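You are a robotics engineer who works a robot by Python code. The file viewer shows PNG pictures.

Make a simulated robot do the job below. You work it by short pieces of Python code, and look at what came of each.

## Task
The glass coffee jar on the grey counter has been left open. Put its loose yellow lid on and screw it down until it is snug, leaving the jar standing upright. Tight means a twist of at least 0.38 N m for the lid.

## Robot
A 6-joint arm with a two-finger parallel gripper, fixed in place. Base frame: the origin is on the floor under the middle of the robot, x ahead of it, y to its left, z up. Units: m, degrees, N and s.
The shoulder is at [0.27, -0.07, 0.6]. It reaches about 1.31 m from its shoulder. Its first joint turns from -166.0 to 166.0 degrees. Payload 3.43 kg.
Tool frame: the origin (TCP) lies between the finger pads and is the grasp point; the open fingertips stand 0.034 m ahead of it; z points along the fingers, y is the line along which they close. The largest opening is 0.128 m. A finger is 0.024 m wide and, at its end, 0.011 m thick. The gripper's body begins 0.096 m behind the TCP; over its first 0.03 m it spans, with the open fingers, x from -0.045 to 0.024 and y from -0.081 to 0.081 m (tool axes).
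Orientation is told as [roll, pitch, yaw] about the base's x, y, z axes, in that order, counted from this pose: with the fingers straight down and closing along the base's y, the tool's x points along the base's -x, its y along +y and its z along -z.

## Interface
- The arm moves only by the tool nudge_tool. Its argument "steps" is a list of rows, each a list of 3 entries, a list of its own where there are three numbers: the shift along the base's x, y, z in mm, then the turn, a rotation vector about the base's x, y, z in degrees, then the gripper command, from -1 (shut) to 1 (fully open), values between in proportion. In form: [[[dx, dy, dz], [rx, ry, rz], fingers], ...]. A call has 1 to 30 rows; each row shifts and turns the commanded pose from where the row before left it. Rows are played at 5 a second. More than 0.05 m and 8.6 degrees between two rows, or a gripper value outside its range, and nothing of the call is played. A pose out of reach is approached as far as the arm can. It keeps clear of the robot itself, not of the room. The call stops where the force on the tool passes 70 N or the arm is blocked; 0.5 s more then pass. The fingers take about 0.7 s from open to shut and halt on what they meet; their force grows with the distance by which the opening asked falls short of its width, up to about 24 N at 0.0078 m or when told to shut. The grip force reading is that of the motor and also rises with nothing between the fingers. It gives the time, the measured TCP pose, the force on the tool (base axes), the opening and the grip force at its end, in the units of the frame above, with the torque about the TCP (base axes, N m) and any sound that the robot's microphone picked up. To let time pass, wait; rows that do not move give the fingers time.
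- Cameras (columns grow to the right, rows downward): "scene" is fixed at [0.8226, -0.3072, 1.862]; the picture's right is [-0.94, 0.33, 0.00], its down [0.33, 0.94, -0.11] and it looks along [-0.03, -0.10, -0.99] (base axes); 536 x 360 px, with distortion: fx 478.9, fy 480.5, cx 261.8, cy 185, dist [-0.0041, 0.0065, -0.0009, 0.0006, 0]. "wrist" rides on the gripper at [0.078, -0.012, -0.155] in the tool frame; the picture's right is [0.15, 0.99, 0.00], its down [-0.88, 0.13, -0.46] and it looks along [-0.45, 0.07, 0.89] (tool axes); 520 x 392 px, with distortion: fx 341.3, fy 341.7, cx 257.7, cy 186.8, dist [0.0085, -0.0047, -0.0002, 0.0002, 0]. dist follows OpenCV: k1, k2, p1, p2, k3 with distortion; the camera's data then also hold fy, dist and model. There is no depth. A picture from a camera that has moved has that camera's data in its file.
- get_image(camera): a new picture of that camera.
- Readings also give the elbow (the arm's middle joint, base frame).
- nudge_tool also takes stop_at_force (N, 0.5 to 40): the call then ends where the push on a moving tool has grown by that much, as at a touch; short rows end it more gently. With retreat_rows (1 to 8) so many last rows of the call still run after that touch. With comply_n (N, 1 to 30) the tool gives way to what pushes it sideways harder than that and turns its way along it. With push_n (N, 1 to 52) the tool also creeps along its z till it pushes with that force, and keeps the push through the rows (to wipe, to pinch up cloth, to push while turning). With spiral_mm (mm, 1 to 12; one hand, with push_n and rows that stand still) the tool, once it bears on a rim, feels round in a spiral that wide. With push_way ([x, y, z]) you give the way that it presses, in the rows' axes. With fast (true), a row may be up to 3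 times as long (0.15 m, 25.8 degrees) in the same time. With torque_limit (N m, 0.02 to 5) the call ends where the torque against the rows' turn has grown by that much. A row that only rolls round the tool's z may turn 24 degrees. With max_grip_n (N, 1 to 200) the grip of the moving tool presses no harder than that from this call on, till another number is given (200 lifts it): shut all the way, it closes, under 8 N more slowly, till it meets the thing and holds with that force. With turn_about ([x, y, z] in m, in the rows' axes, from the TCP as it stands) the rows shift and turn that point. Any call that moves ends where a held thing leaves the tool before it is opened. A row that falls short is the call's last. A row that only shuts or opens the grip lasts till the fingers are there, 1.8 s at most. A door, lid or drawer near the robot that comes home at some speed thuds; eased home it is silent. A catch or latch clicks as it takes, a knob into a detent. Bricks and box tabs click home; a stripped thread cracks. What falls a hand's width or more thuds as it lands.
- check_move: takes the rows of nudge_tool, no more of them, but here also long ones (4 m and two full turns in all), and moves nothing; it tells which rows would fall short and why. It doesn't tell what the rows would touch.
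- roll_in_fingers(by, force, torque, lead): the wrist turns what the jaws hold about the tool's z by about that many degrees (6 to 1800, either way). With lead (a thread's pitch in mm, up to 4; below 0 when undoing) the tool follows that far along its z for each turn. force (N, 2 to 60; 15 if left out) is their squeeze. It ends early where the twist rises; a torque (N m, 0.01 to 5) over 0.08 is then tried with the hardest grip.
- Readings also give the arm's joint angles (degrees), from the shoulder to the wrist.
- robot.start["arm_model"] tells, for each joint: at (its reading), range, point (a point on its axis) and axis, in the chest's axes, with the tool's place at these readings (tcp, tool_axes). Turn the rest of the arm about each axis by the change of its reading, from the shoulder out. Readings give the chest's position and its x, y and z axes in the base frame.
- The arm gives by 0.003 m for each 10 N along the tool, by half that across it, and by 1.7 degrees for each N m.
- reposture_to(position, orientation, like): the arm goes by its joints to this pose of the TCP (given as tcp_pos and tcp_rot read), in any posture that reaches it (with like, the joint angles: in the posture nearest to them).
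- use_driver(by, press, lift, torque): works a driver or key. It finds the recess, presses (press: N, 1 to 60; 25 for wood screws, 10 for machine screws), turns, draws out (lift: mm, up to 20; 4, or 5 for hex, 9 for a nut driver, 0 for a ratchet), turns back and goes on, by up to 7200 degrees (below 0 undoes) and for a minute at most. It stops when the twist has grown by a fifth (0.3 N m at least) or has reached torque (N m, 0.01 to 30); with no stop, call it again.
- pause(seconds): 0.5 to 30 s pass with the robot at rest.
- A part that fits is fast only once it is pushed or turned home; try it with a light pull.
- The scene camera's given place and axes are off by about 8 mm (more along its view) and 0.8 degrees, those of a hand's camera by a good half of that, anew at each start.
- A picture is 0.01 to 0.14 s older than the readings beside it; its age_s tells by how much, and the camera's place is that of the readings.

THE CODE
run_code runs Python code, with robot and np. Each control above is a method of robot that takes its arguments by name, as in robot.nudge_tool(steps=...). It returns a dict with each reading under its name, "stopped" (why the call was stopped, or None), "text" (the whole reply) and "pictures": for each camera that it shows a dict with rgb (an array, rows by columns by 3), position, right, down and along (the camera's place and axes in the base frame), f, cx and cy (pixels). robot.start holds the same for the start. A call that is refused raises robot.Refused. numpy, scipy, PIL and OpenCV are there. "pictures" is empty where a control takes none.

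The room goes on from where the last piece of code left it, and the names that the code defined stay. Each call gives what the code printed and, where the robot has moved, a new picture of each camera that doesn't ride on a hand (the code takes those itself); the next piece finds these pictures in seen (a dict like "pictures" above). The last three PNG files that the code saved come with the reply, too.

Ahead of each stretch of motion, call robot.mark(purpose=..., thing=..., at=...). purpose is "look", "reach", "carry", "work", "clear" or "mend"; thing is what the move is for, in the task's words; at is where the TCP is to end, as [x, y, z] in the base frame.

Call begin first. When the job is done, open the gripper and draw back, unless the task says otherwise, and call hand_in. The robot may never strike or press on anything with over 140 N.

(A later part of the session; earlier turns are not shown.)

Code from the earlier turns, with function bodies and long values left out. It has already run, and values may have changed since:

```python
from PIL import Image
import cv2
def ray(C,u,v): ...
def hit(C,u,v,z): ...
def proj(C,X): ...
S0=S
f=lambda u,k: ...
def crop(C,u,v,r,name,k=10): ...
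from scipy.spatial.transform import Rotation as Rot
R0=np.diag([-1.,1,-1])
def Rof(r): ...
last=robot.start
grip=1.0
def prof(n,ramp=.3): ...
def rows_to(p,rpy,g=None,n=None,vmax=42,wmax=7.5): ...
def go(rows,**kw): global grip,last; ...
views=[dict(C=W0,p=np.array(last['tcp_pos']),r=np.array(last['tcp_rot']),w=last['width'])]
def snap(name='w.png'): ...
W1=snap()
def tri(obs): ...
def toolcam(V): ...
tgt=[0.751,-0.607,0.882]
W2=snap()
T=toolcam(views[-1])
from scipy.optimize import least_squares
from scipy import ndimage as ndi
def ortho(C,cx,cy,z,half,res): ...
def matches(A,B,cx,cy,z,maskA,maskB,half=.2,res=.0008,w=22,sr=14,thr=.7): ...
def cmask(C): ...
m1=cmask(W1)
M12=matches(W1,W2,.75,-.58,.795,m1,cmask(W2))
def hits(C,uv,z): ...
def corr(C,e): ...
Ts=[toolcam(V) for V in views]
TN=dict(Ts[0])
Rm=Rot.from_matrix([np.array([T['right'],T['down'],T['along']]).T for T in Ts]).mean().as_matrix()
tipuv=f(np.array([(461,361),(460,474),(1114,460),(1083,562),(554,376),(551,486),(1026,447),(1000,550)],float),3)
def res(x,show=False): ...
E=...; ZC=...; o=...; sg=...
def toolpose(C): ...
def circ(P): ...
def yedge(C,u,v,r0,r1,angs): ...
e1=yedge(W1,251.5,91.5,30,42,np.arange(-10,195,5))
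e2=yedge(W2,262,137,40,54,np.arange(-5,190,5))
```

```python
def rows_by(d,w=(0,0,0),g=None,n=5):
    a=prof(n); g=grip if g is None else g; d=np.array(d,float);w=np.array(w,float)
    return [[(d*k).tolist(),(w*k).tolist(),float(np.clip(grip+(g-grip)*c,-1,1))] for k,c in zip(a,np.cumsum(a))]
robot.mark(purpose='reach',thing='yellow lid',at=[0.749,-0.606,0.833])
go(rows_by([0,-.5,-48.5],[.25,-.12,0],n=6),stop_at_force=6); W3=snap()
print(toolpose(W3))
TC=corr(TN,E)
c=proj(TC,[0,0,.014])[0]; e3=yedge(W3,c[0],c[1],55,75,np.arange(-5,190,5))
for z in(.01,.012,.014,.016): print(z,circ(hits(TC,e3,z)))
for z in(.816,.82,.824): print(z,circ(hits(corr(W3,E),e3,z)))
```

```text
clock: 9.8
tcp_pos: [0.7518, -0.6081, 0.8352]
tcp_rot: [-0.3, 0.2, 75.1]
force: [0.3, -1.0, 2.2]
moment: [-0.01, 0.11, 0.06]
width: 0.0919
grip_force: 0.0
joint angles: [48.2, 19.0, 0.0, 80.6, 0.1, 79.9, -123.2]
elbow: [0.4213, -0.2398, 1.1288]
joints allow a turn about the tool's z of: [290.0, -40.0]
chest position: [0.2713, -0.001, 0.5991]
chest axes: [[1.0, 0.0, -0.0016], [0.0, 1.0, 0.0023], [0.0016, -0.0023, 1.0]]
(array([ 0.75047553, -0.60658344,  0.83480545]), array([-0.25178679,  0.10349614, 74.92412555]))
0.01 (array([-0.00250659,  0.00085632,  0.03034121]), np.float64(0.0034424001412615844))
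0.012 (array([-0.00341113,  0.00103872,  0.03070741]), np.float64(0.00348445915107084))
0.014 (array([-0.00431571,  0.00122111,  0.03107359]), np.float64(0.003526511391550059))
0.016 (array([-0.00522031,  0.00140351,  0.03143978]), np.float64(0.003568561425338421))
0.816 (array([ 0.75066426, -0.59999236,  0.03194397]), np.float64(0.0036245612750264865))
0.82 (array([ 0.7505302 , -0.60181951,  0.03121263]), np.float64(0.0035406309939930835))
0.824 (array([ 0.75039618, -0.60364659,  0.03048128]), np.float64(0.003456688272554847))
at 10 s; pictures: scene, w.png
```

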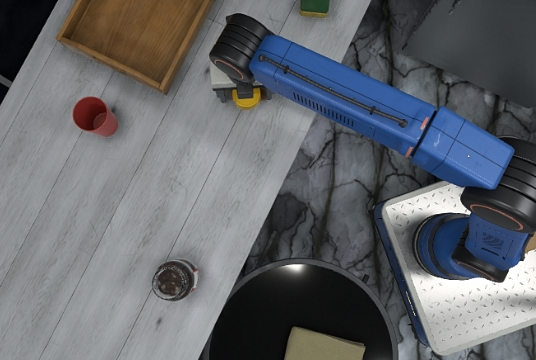

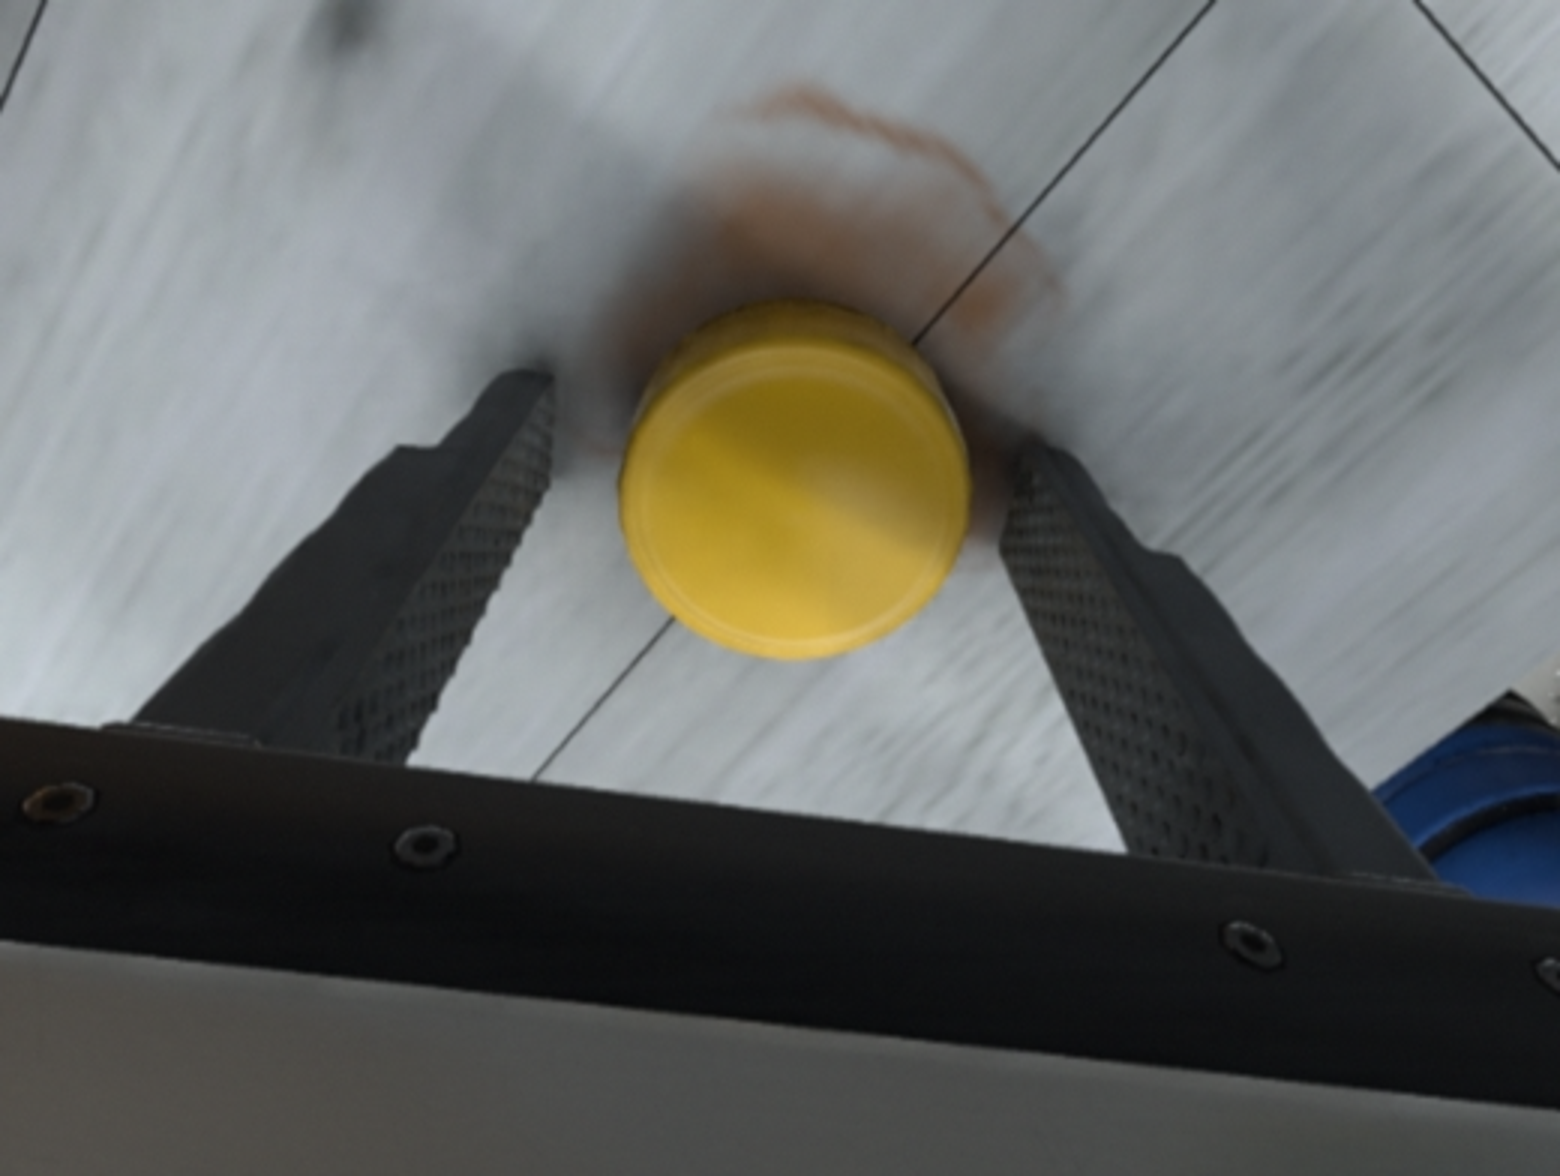

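```python
e3=yedge(W3,264.5,165,48,66,np.arange(-5,190,5))
M23=matches(W2,W3,.75,-.58,.795,cmask(W2),cmask(W3),res=.0006);M13=matches(W1,W3,.75,-.58,.795,m1,cmask(W3));print(len(M23),len(M13))
def pert(C,d):
    D=dict(C);D['position']=C['position']+d[:3];R=Rot.from_rotvec(d[3:])
    for k in('right','down','along'):D[k]=R.apply(np.array(C[k]))
    return D
def res3(x,show=False):
    e=x[:6];z=x[6];hw=x[7];Cs=[pert(corr(C,e),x[12+6*i:18+6*i]) for i,C in enumerate((W1,W2,W3))]
    r=[(proj(Cs[j],hits(Cs[i],M[:,:2],z))-M[:,2:]).ravel()/.25 for i,j,M in((0,1,M12),(1,2,M23),(0,2,M13))]
    tp=np.array([[sx*hw,sy*w/2,.034] for w in(.1279,.0917) for sy in(-1,1) for sx in(1,-1)])
    r.append((proj(corr(TN,e),tp)-tipuv).ravel()/.6)
    for C,ee in zip(Cs,(e1,e2,e3)): r.append((np.linalg.norm(hits(C,ee,x[10])[:,:2]-x[8:10],axis=1)-x[11])/.0005)
    if show: print([round(np.std(a),2) for a in r])
    return np.r_[np.concatenate(r),e[:3]/.003,e[3:]/.005,x[12:]/np.tile([.0006]*3+[.0015]*3,3)]
o=least_squares(res3,np.r_[E,.795,.0115,.749,-.606,.819,.032,np.zeros(18)],loss='soft_l1',x_scale=.001);print(np.round(o.x,4));res3(o.x,True)
E=o.x[:6];TC=corr(TN,E)
C3=pert(corr(W3,E),o.x[24:30]);Rc=np.array([C3['right'],C3['down'],C3['along']]);Rt=np.array([TC['right'],TC['down'],TC['along']]).T
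for X in(o.x[8:11],np.r_[o.x[8:10],o.x[6]]): print(TC['position']+Rt@Rc@(X-C3['position']))
for z in(.012,.014,.016,.018): print(z,circ(hits(TC,e3,z)))
```

```text
80 1
[-2.300e-03  3.100e-03  1.400e-03  2.000e-03  1.800e-03 -6.800e-03
  7.942e-01  1.140e-02  7.494e-01 -6.057e-01  8.193e-01  3.200e-02
 -4.000e-04  1.000e-04 -2.000e-04  3.000e-04  7.000e-04 -1.000e-04
  3.000e-04 -0.000e+00  1.000e-04  1.000e-04 -3.000e-04 -6.000e-04
  1.000e-04 -1.000e-04  1.000e-04 -4.000e-04 -0.000e+00  6.000e-04]
[np.float64(0.92), np.float64(1.24), np.float64(0.29), np.float64(0.71), np.float64(0.23), np.float64(0.15), np.float64(0.2)]
[-0.00074156  0.00142633  0.01560663]
[-0.00079809  0.0015399   0.04065691]
0.012 (array([0.00064446, 0.00116632, 0.03122308]), np.float64(7.817881300428623e-05))
0.014 (array([-0.00023746,  0.00134211,  0.03159661]), np.float64(7.911576906704307e-05))
0.016 (array([-0.00111938,  0.00151791,  0.03197015]), np.float64(8.00527844088785e-05))
0.018 (array([-0.0020013 ,  0.0016937 ,  0.03234367]), np.float64(8.098986183087428e-05))
at 10 s; pictures: none, as the robot has not moved
```

```python
robot.mark(purpose='reach',thing='yellow lid',at=[0.7494,-0.6057,0.8325])
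go([[[-.8,.7,-1.6],[0,0,0],.3],[[-.4,.4,-.8],[0,0,0],.15],[[0,0,0],[0,0,0],-1]]); W4=snap()
print(toolpose(W4))
e4=yedge(W4,262,165,48,66,np.arange(-5,190,5))
for z in(.012,.0135,.015): print(z,circ(hits(TC,e4,z)))
```

```text
clock: 10.7
tcp_pos: [0.7504, -0.6071, 0.8342]
tcp_rot: [0.1, -0.3, 75.0]
force: [0.2, 0.3, 0.0]
moment: [0.02, 0.0, -0.01]
width: 0.08
grip_force: 3.0
joint angles: [48.3, 19.1, 0.0, 80.5, 0.1, 80.5, -123.3]
elbow: [0.4222, -0.2408, 1.1261]
joints allow a turn about the tool's z of: [290.0, -40.0]
chest position: [0.2713, -0.0009, 0.5991]
chest axes: [[1.0, 0.0, -0.0016], [0.0, 1.0, 0.0023], [0.0016, -0.0023, 1.0]]
stops so far: 1, the hardest at 102 N
stopped in row 2: the force on the tool passed its limit at 102 N (the readings are from after the stop); the commanded pose is now the measured one
(array([ 0.74868395, -0.60605637,  0.8347736 ]), array([ 0.13398886, -0.18206669, 75.05200501]))
0.012 (array([ 0.00013618, -0.00059351,  0.03136372]), np.float64(8.373762297974142e-05))
0.0135 (array([-0.00052992, -0.00047752,  0.03164506]), np.float64(8.449704356061277e-05))
0.015 (array([-0.00119602, -0.00036154,  0.03192639]), np.float64(8.525670294796745e-05))
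at 11 s; hardest force stop 102 N; pictures: scene, w.png
```

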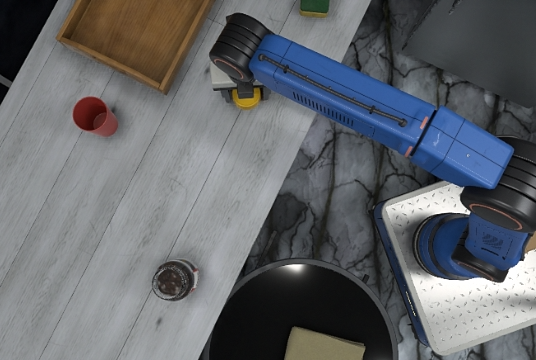

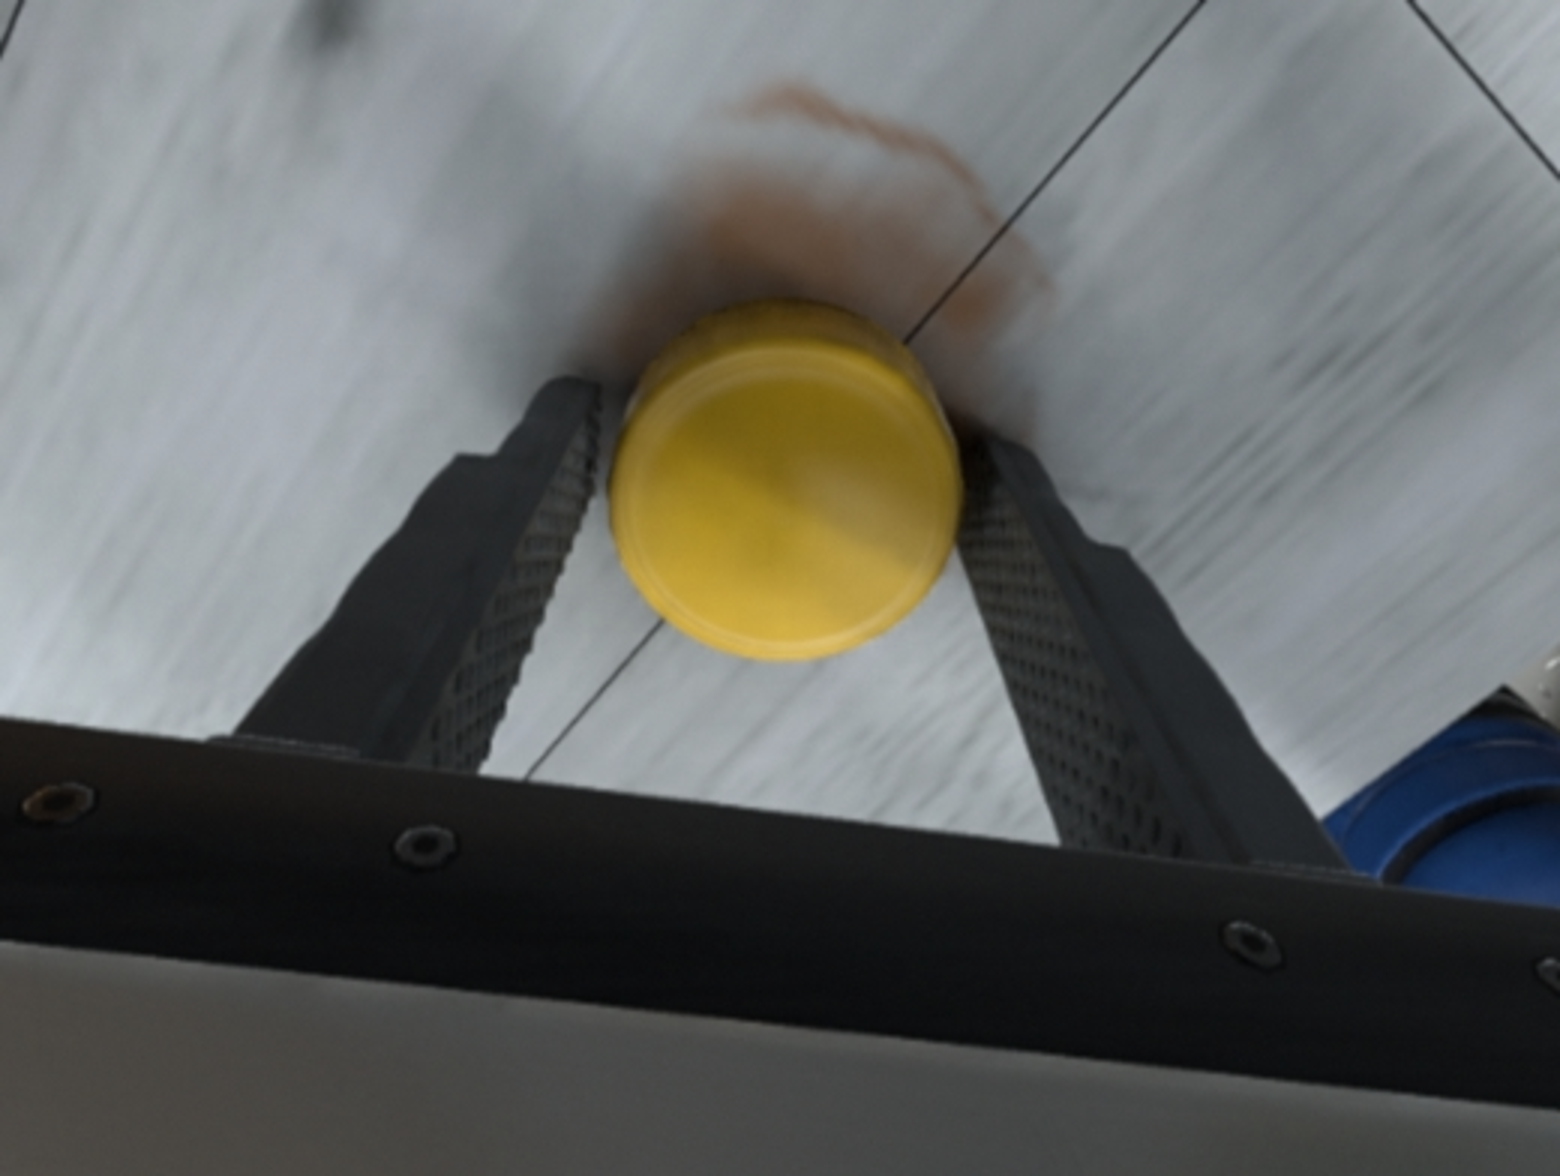

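```python
grip=0.25
def intool(C,TC,X):
    Rc=np.array([C['right'],C['down'],C['along']]);Rt=np.array([TC['right'],TC['down'],TC['along']]).T
    return TC['position']+Rt@Rc@(X-C['position'])
def res3(x,show=False):
    e=x[:6];z=x[6];hw=x[7];Cs=[pert(corr(C,e),x[12+6*i:18+6*i]) for i,C in enumerate((W1,W2,W3))]
    r=[(proj(Cs[j],hits(Cs[i],M[:,:2],z))-M[:,2:]).ravel()/.25 for i,j,M in((0,1,M12),(1,2,M23),(0,2,M13))]
    tp=np.array([[sx*hw,sy*(w/2+x[30]),.034+x[31]] for w in(.1279,.0917) for sy in(-1,1) for sx in(1,-1)])
    r.append((proj(corr(TN,e),tp)-tipuv).ravel()/.5)
    for C,ee in zip(Cs,(e1,e2,e3)): r.append((np.linalg.norm(hits(C,ee,x[10])[:,:2]-x[8:10],axis=1)-x[11])/.0005)
    r.append([(intool(Cs[2],corr(TN,e),np.r_[x[8:10],z])[2]-.034)/.0003])
    if show: print([round(np.std(a),2) for a in r])
    return np.r_[np.concatenate(r),e[:3]/.003,e[3:]/.005,x[12:30]/np.tile([.0008]*3+[.0015]*3,3),x[30:32]/.001]
o=least_squares(res3,np.r_[E,.8,.0115,.749,-.606,.824,.032,np.zeros(20)],loss='soft_l1',f_scale=2,x_scale=.001);print(np.round(o.x,4).tolist());res3(o.x,True)
E=o.x[:6];TC=corr(TN,E);C3=pert(corr(W3,E),o.x[24:30])
L=intool(C3,TC,o.x[8:11]);print(L,TC['position'])
print(circ(hits(TC,e4,L[2])))
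crop(W4,262,150,85,'a.png',7)
```

```text
[-0.0022, 0.0034, -0.0035, 0.0005, 0.001, -0.007, 0.8013, 0.0117, 0.7488, -0.6078, 0.8259, 0.0317, 0.0001, -0.0002, -0.0008, -0.0001, -0.0002, -0.0004, 0.0001, 0.0001, 0.0001, 0.0004, 0.0002, -0.0004, -0.0002, 0.0002, 0.0006, -0.0005, 0.0002, 0.0008, 0.0013, -0.0004]
[np.float64(0.89), np.float64(1.23), np.float64(0.39), np.float64(0.7), np.float64(0.24), np.float64(0.14), np.float64(0.21), np.float64(0.0)]
[0.00155376 0.00103978 0.00956066] [ 0.07626403 -0.01366709 -0.15962818]
(array([ 0.0008199 , -0.00068986,  0.03176544]), np.float64(8.715860268280033e-05))
at 11 s; pictures: a.png
```

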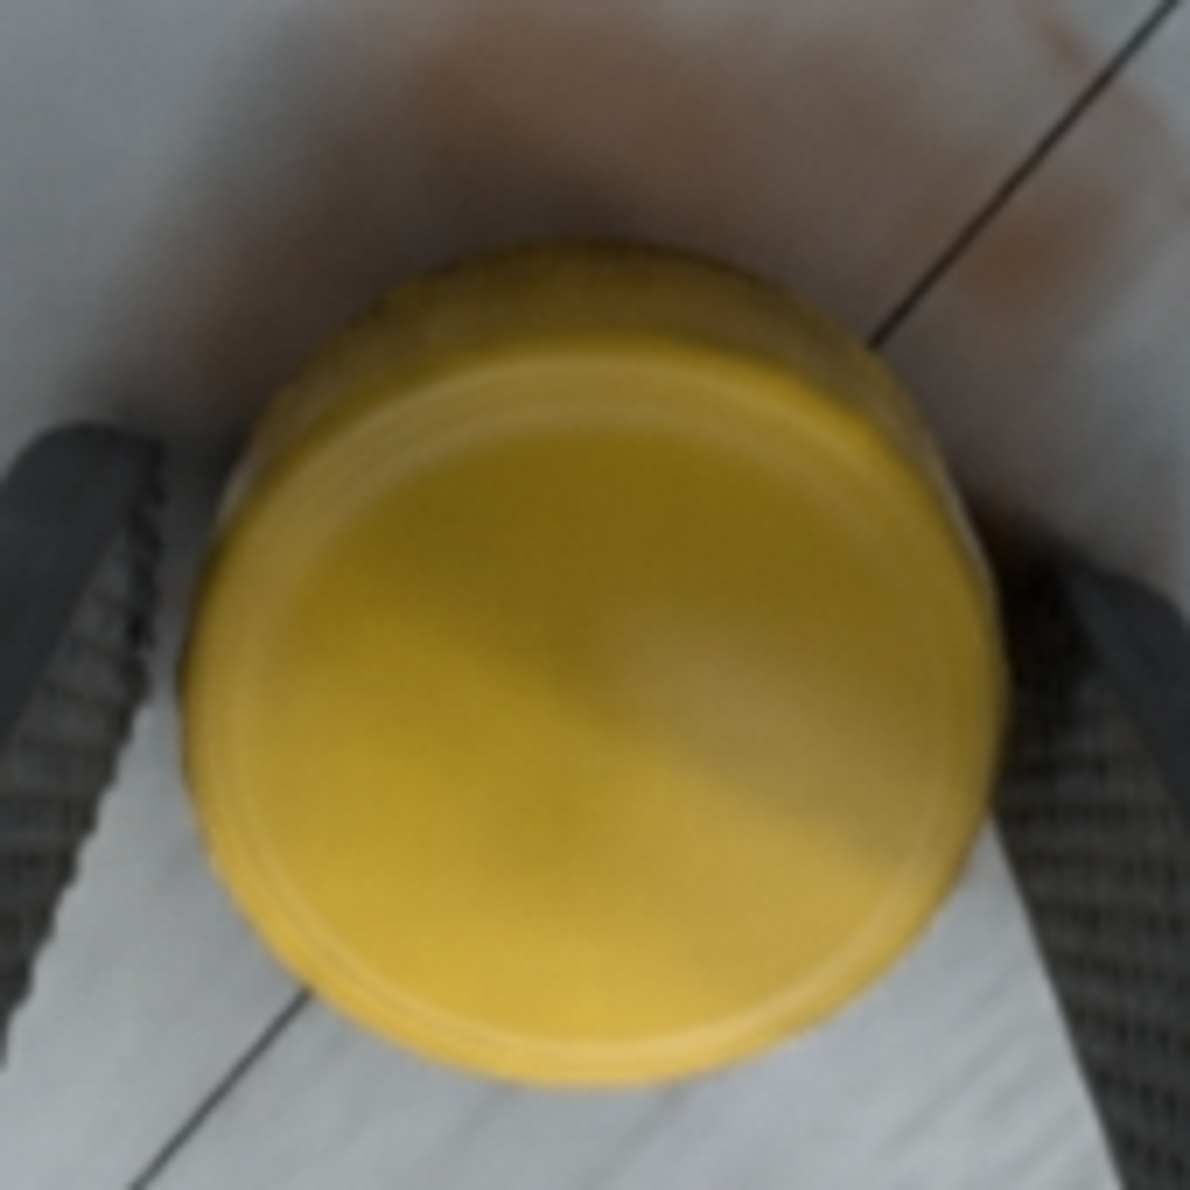

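```python
robot.mark(purpose='mend',thing='yellow lid',at=[0.749,-0.607,0.840])
go([[[.3,-.5,3],[0,0,0],.25],[[.2,-.4,2],[0,0,0],.25]])
robot.mark(purpose='reach',thing='yellow lid',at=[0.749,-0.607,0.840])
go([[[0,0,0],[0,0,0],-1]]); W5=snap()
print(toolpose(W5))
e5=yedge(W5,262,162,48,66,np.arange(-5,190,5))
for z in(.012,.0145,.017): print(z,circ(hits(TC,e5,z)))
```

```text
clock: 11.4
tcp_pos: [0.7504, -0.6078, 0.84]
tcp_rot: [0.1, -0.3, 75.0]
force: [-0.5, 0.3, -0.2]
moment: [-0.03, -0.04, -0.01]
width: 0.0809
grip_force: 0.0
joint angles: [48.3, 19.2, 0.0, 79.7, 0.2, 81.1, -123.4]
elbow: [0.4223, -0.2416, 1.1284]
joints allow a turn about the tool's z of: [290.0, -40.0]
chest position: [0.2713, -0.0009, 0.5991]
chest axes: [[1.0, 0.0, -0.0016], [0.0, 1.0, 0.0023], [0.0016, -0.0023, 1.0]]
stops so far: 1, the hardest at 102 N
clock: 12.7
tcp_pos: [0.7506, -0.6081, 0.8402]
tcp_rot: [0.1, -0.4, 74.9]
force: [0.2, 0.1, -0.2]
mean force: [0.1, -0.17, 0.22]
moment: [-0.04, -0.02, 0.02]
width: 0.0638
grip_force: 24.5
joint angles: [48.4, 19.3, 0.0, 79.6, 0.3, 81.3, -123.4]
elbow: [0.4259, -0.2444, 1.1244]
joints allow a turn about the tool's z of: [290.0, -40.0]
chest position: [0.2713, -0.001, 0.5991]
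chest axes: [[1.0, 0.0, -0.0016], [0.0, 1.0, 0.0023], [0.0016, -0.0023, 1.0]]
stops so far: 1, the hardest at 102 N
(array([ 0.74984118, -0.60722121,  0.84049802]), array([ 0.09880977, -0.3518888 , 75.09963067]))
0.012 (array([ 0.00088915, -0.00043551,  0.03128375]), np.float64(9.022737946932397e-05))
0.0145 (array([-0.00020891, -0.00024283,  0.03173931]), np.float64(9.154412936421972e-05))
0.017 (array([-1.30697741e-03, -5.01578423e-05,  3.21948737e-02]), np.float64(9.286101839182745e-05))
at 13 s; pictures: scene, w.png
```

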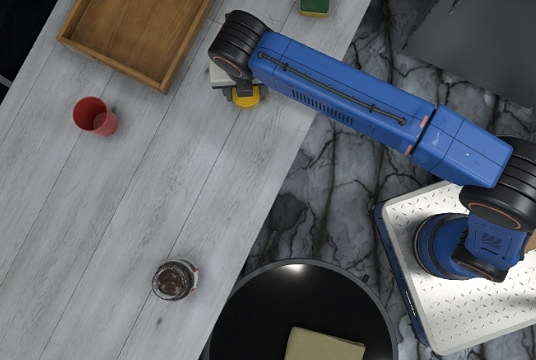

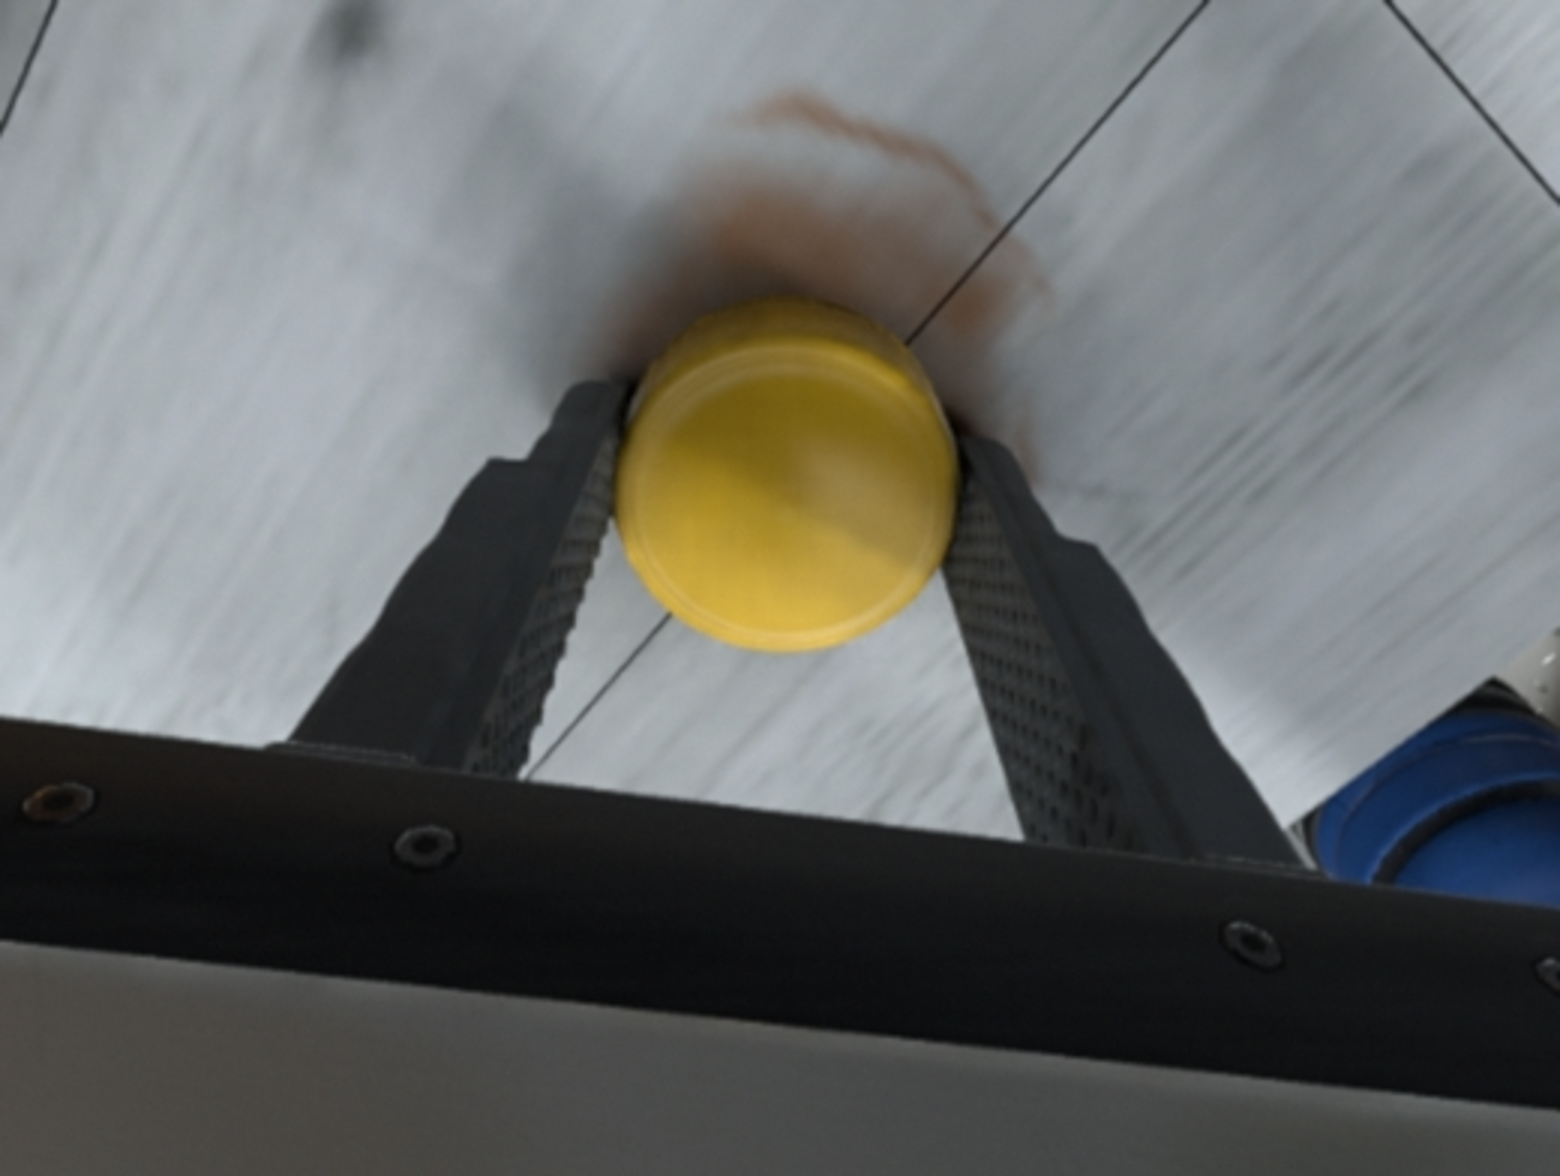

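```python
def rows_curve(pts,w,g=None,vmax=38,wmax=7.5):
    pts=np.array(pts,float);t=np.linspace(0,1,400)[:,None];Q=[p[None] for p in pts]
    while len(Q)>1:Q=[(1-t)*a+t*b for a,b in zip(Q[:-1],Q[1:])]
    B=Q[0]*1000;sl=np.r_[0,np.cumsum(np.linalg.norm(np.diff(B,axis=0),axis=1))];w=np.array(w,float)
    n=3
    while prof(n).max()*sl[-1]>vmax or prof(n).max()*np.linalg.norm(w)>wmax:n+=1
    a=prof(n);c=np.r_[0,np.cumsum(a)];Pp=np.c_[[np.interp(c*sl[-1],sl,B[:,k]) for k in range(3)]].T
    g=grip if g is None else g
    return [[d.tolist(),(w*k).tolist(),g] for d,k in zip(np.diff(Pp,axis=0),a)]
p0=toolpose(W5)[0];tgt=[0.940,-0.362,1.065]
rows=rows_curve([p0,p0+[0,0,.13],[.83,-.50,1.065],tgt],[0,0,60]);print(len(rows))
robot.mark(purpose='carry',thing='yellow lid',at=tgt)
go(rows);W6=snap();print(toolpose(W6))
e6=yedge(W6,262,162,48,66,np.arange(-5,190,5));print(circ(hits(TC,e6,.0145)))
```

```text
15
clock: 16.8
tcp_pos: [0.9416, -0.3622, 1.0642]
tcp_rot: [0.3, -0.5, 134.7]
force: [0.4, 0.1, -0.1]
moment: [0.03, -0.03, -0.02]
width: 0.0638
grip_force: 24.1
joint angles: [23.5, 26.6, 0.0, 41.1, 0.0, 112.6, -158.2]
elbow: [0.5415, -0.1857, 1.0909]
joints allow a turn about the tool's z of: [330.0, -10.0]
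chest position: [0.2714, -0.0006, 0.599]
chest axes: [[1.0, 0.0001, -0.0019], [-0.0001, 1.0, 0.0016], [0.0019, -0.0016, 1.0]]
stops so far: 1, the hardest at 102 N
(array([ 0.94053437, -0.36144079,  1.06357062]), array([ 8.86213843e-02, -4.83275679e-01,  1.34706433e+02]))
(array([-0.00016834, -0.00040526,  0.031945  ]), np.float64(0.00012876533878556815))
at 17 s; pictures: scene, w.png
```

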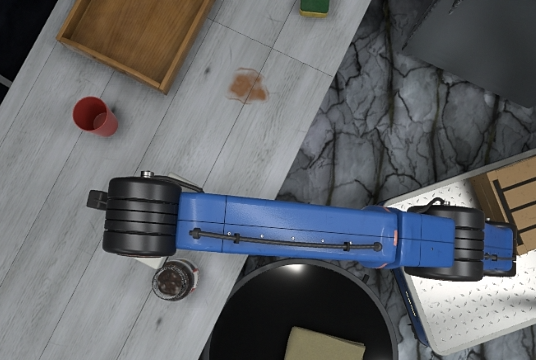

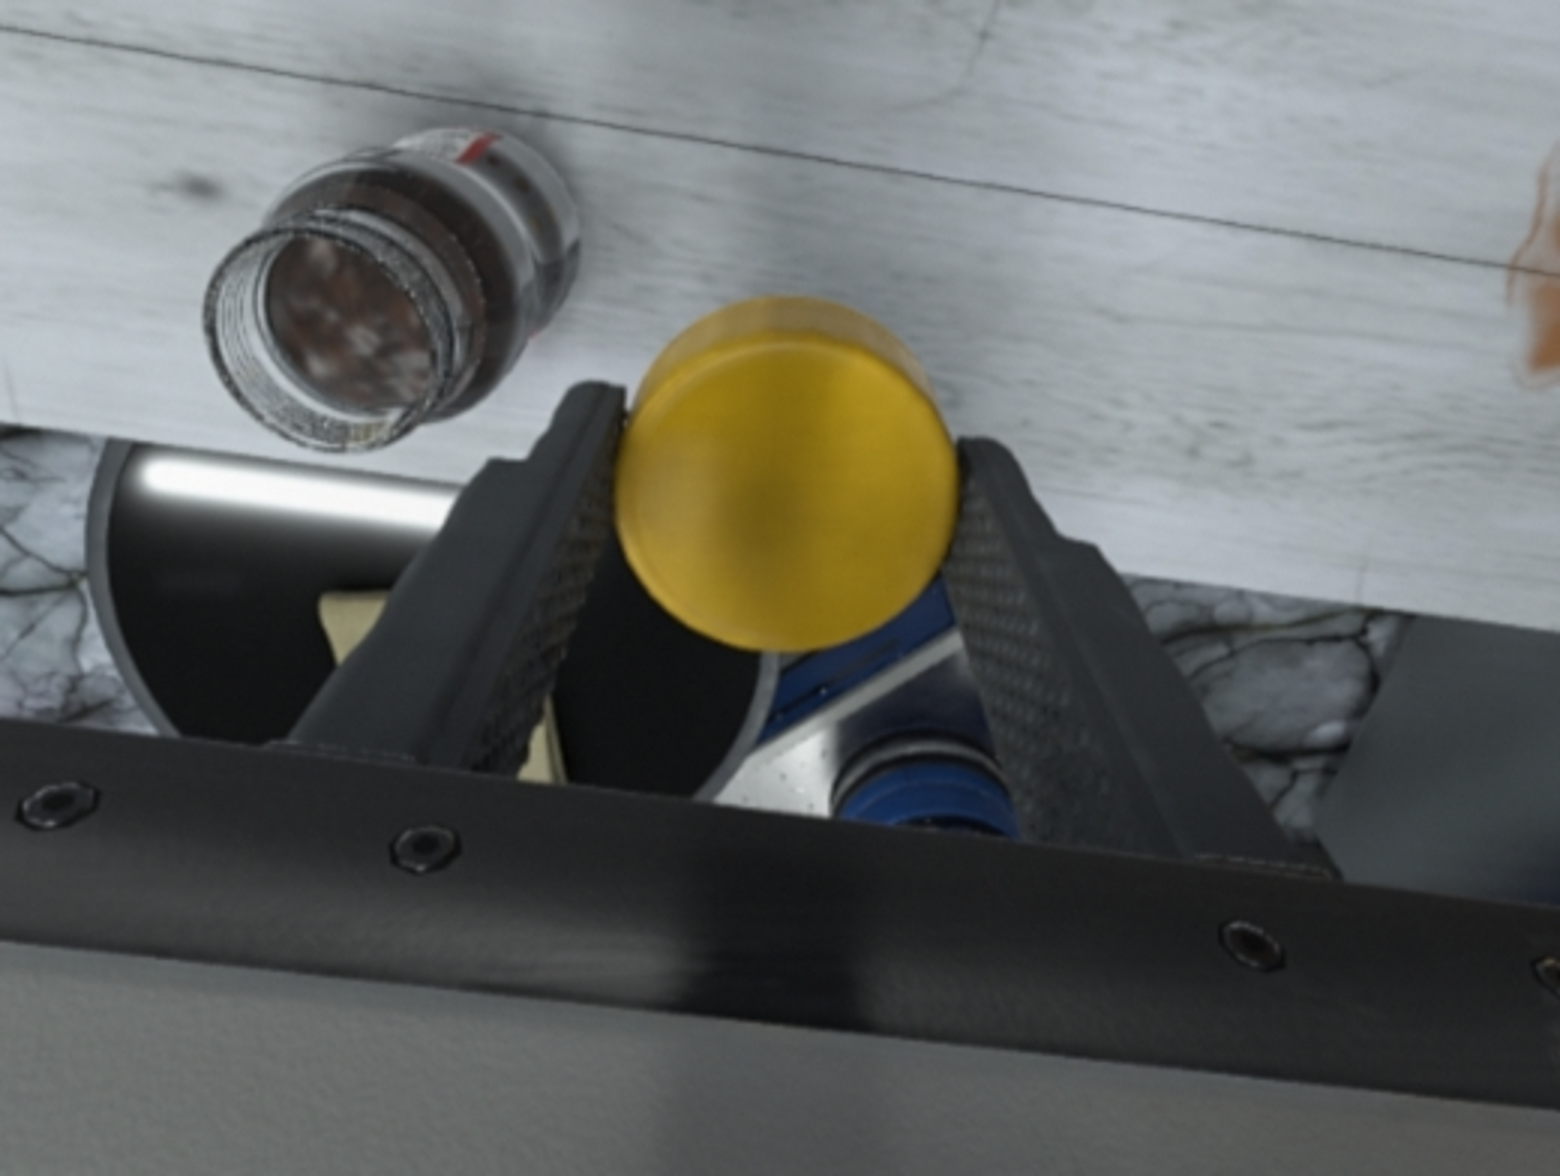

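```python
def rim(C,c,r,z,angs,dr=.003):
    g=C['rgb'].astype(float).mean(2);out=[]
    for a in np.radians(angs):
        rr=np.linspace(r-dr,r+dr,81);uv=proj(C,np.c_[c[0]+rr*np.cos(a),c[1]+rr*np.sin(a),np.full(81,z)])
        p=ndi.map_coordinates(g,[uv[:,1],uv[:,0]],order=3);d=ndi.gaussian_filter1d(p,3,order=1)
        pk=[k for k in range(1,80) if d[k]>=d[k-1] and d[k]>=d[k+1] and d[k]>.5*d.max()]
        if pk: out.append(uv[pk[-1]])
    return np.array(out)
def over(C,u,v,r,sets,name,k=10):
    im=np.array(Image.fromarray(C['rgb']).crop((u-r,v-r,u+r,v+r)).resize((2*r*k,2*r*k),Image.BICUBIC))
    for pts,col in sets:
        for p in pts: cv2.circle(im,(int((p[0]-u+r+.5)*k),int((p[1]-v+r+.5)*k)),2,col,-1)
    Image.fromarray(im).save(name)
def ring(c,r,z,n=72):
    a=np.linspace(0,2*np.pi,n,endpoint=False);return np.c_[c[0]+r*np.cos(a),c[1]+r*np.sin(a),np.full(n,z)]
C6=corr(W6,E)
man=f(np.array([(203,315),(228,252),(290,221),(240,402),(300,443),(350,452),(410,432),(452,355)],float),3)
c=circ(hits(C6,man,.96))[0];print(c)
r6=rim(C6,c,c[2],.96,np.arange(-10,165,4))
for z in(.94,.95,.96,.97,.98):
    print(z,circ(hits(C6,r6,z)),hit(S0,167.2,284,z)+[-.0037,.008,0])
c=circ(hits(C6,r6,.96))[0]
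rs=rim(S0,hit(S0,167.2,284,.96),.029,.96,np.arange(-40,70,5),.005)
for z in(.94,.96,.98): print(circ(hits(S0,rs,z)))
over(C6,130,96,70,[(r6,(255,0,0)),(proj(C6,ring(c,c[2],.96)),(0,255,0)),(proj(C6,ring(c,.038,.803)),(0,0,255))],'a.png',8)
```

```text
[ 1.01594428 -0.26896993  0.03055489]
0.94 (array([ 1.01677847, -0.25700712,  0.03230318]), np.float64(0.0002160616434183822)) [ 1.01816727 -0.27258866  0.94      ]
0.95 (array([ 1.01636211, -0.26230927,  0.03115941]), np.float64(0.00020841020941525932)) [ 1.01600602 -0.27287729  0.95      ]
0.96 (array([ 1.01594574, -0.2676114 ,  0.03001564]), np.float64(0.0002007592376469551)) [ 1.01384477 -0.27316591  0.96      ]
0.97 (array([ 1.01552936, -0.27291352,  0.02887189]), np.float64(0.0001931087104412215)) [ 1.01168352 -0.27345454  0.97      ]
0.98 (array([ 1.01511296, -0.27821561,  0.02772816]), np.float64(0.00018545862334293952)) [ 1.00952227 -0.27374316  0.98      ]
(array([ 1.02085367, -0.28206525,  0.03079514]), np.float64(0.0008399534977953924))
(array([ 1.0165558 , -0.28261001,  0.03012566]), np.float64(0.0008216625777461334))
(array([ 1.012258  , -0.28315476,  0.02945611]), np.float64(0.0008033699136957398))
at 17 s; pictures: a.png
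```

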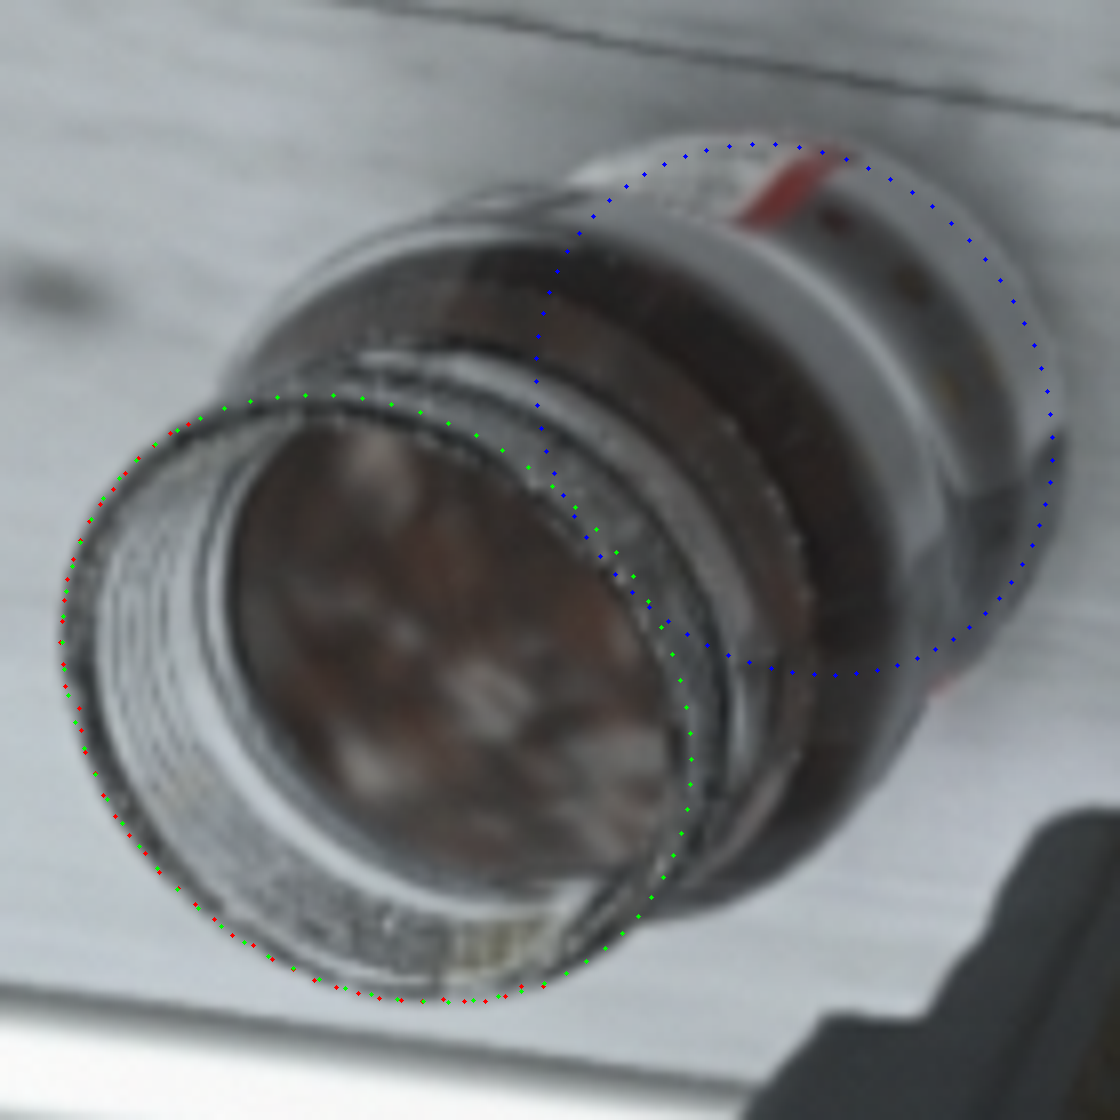

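```python
tgt=np.array([1.0156,-0.272,1.052]);p0=(toolpose(W6)[0]*2+np.array(last['tcp_pos']))/3
robot.mark(purpose='carry',thing='yellow lid',at=tgt.tolist())
w=(Rof([0,0,152])*Rof([.15,-.45,134.7]).inv()).as_rotvec(degrees=True)
go(rows_by((tgt-p0)*1000,w,n=7));W7=snap();print(toolpose(W7))
C7=corr(W7,E)
over(C7,258,110,70,[(proj(C7,ring([1.0156,-.272],.0291,.968)),(0,255,0))],'a.png',8)
```

```text
clock: 18.7
tcp_pos: [1.0144, -0.2742, 1.0534]
tcp_rot: [-0.5, -0.1, 152.2]
force: [0.2, 0.5, -0.5]
moment: [0.01, 0.0, 0.03]
width: 0.0638
grip_force: 24.0
joint angles: [15.4, 32.9, 0.0, 31.5, 0.5, 115.5, -167.4]
elbow: [0.605, -0.1628, 1.056]
joints allow a turn about the tool's z of: [340.0, 0.0]
chest position: [0.2714, -0.0017, 0.5982]
chest axes: [[1.0, 0.0001, -0.0021], [-0.0001, 1.0, 0.0014], [0.0021, -0.0014, 1.0]]
stops so far: 1, the hardest at 102 N
(array([ 1.01269302, -0.27466517,  1.05428103]), array([-4.51554145e-01, -1.16533165e-01,  1.52294856e+02]))
at 19 s; pictures: scene, w.png, a.png
```

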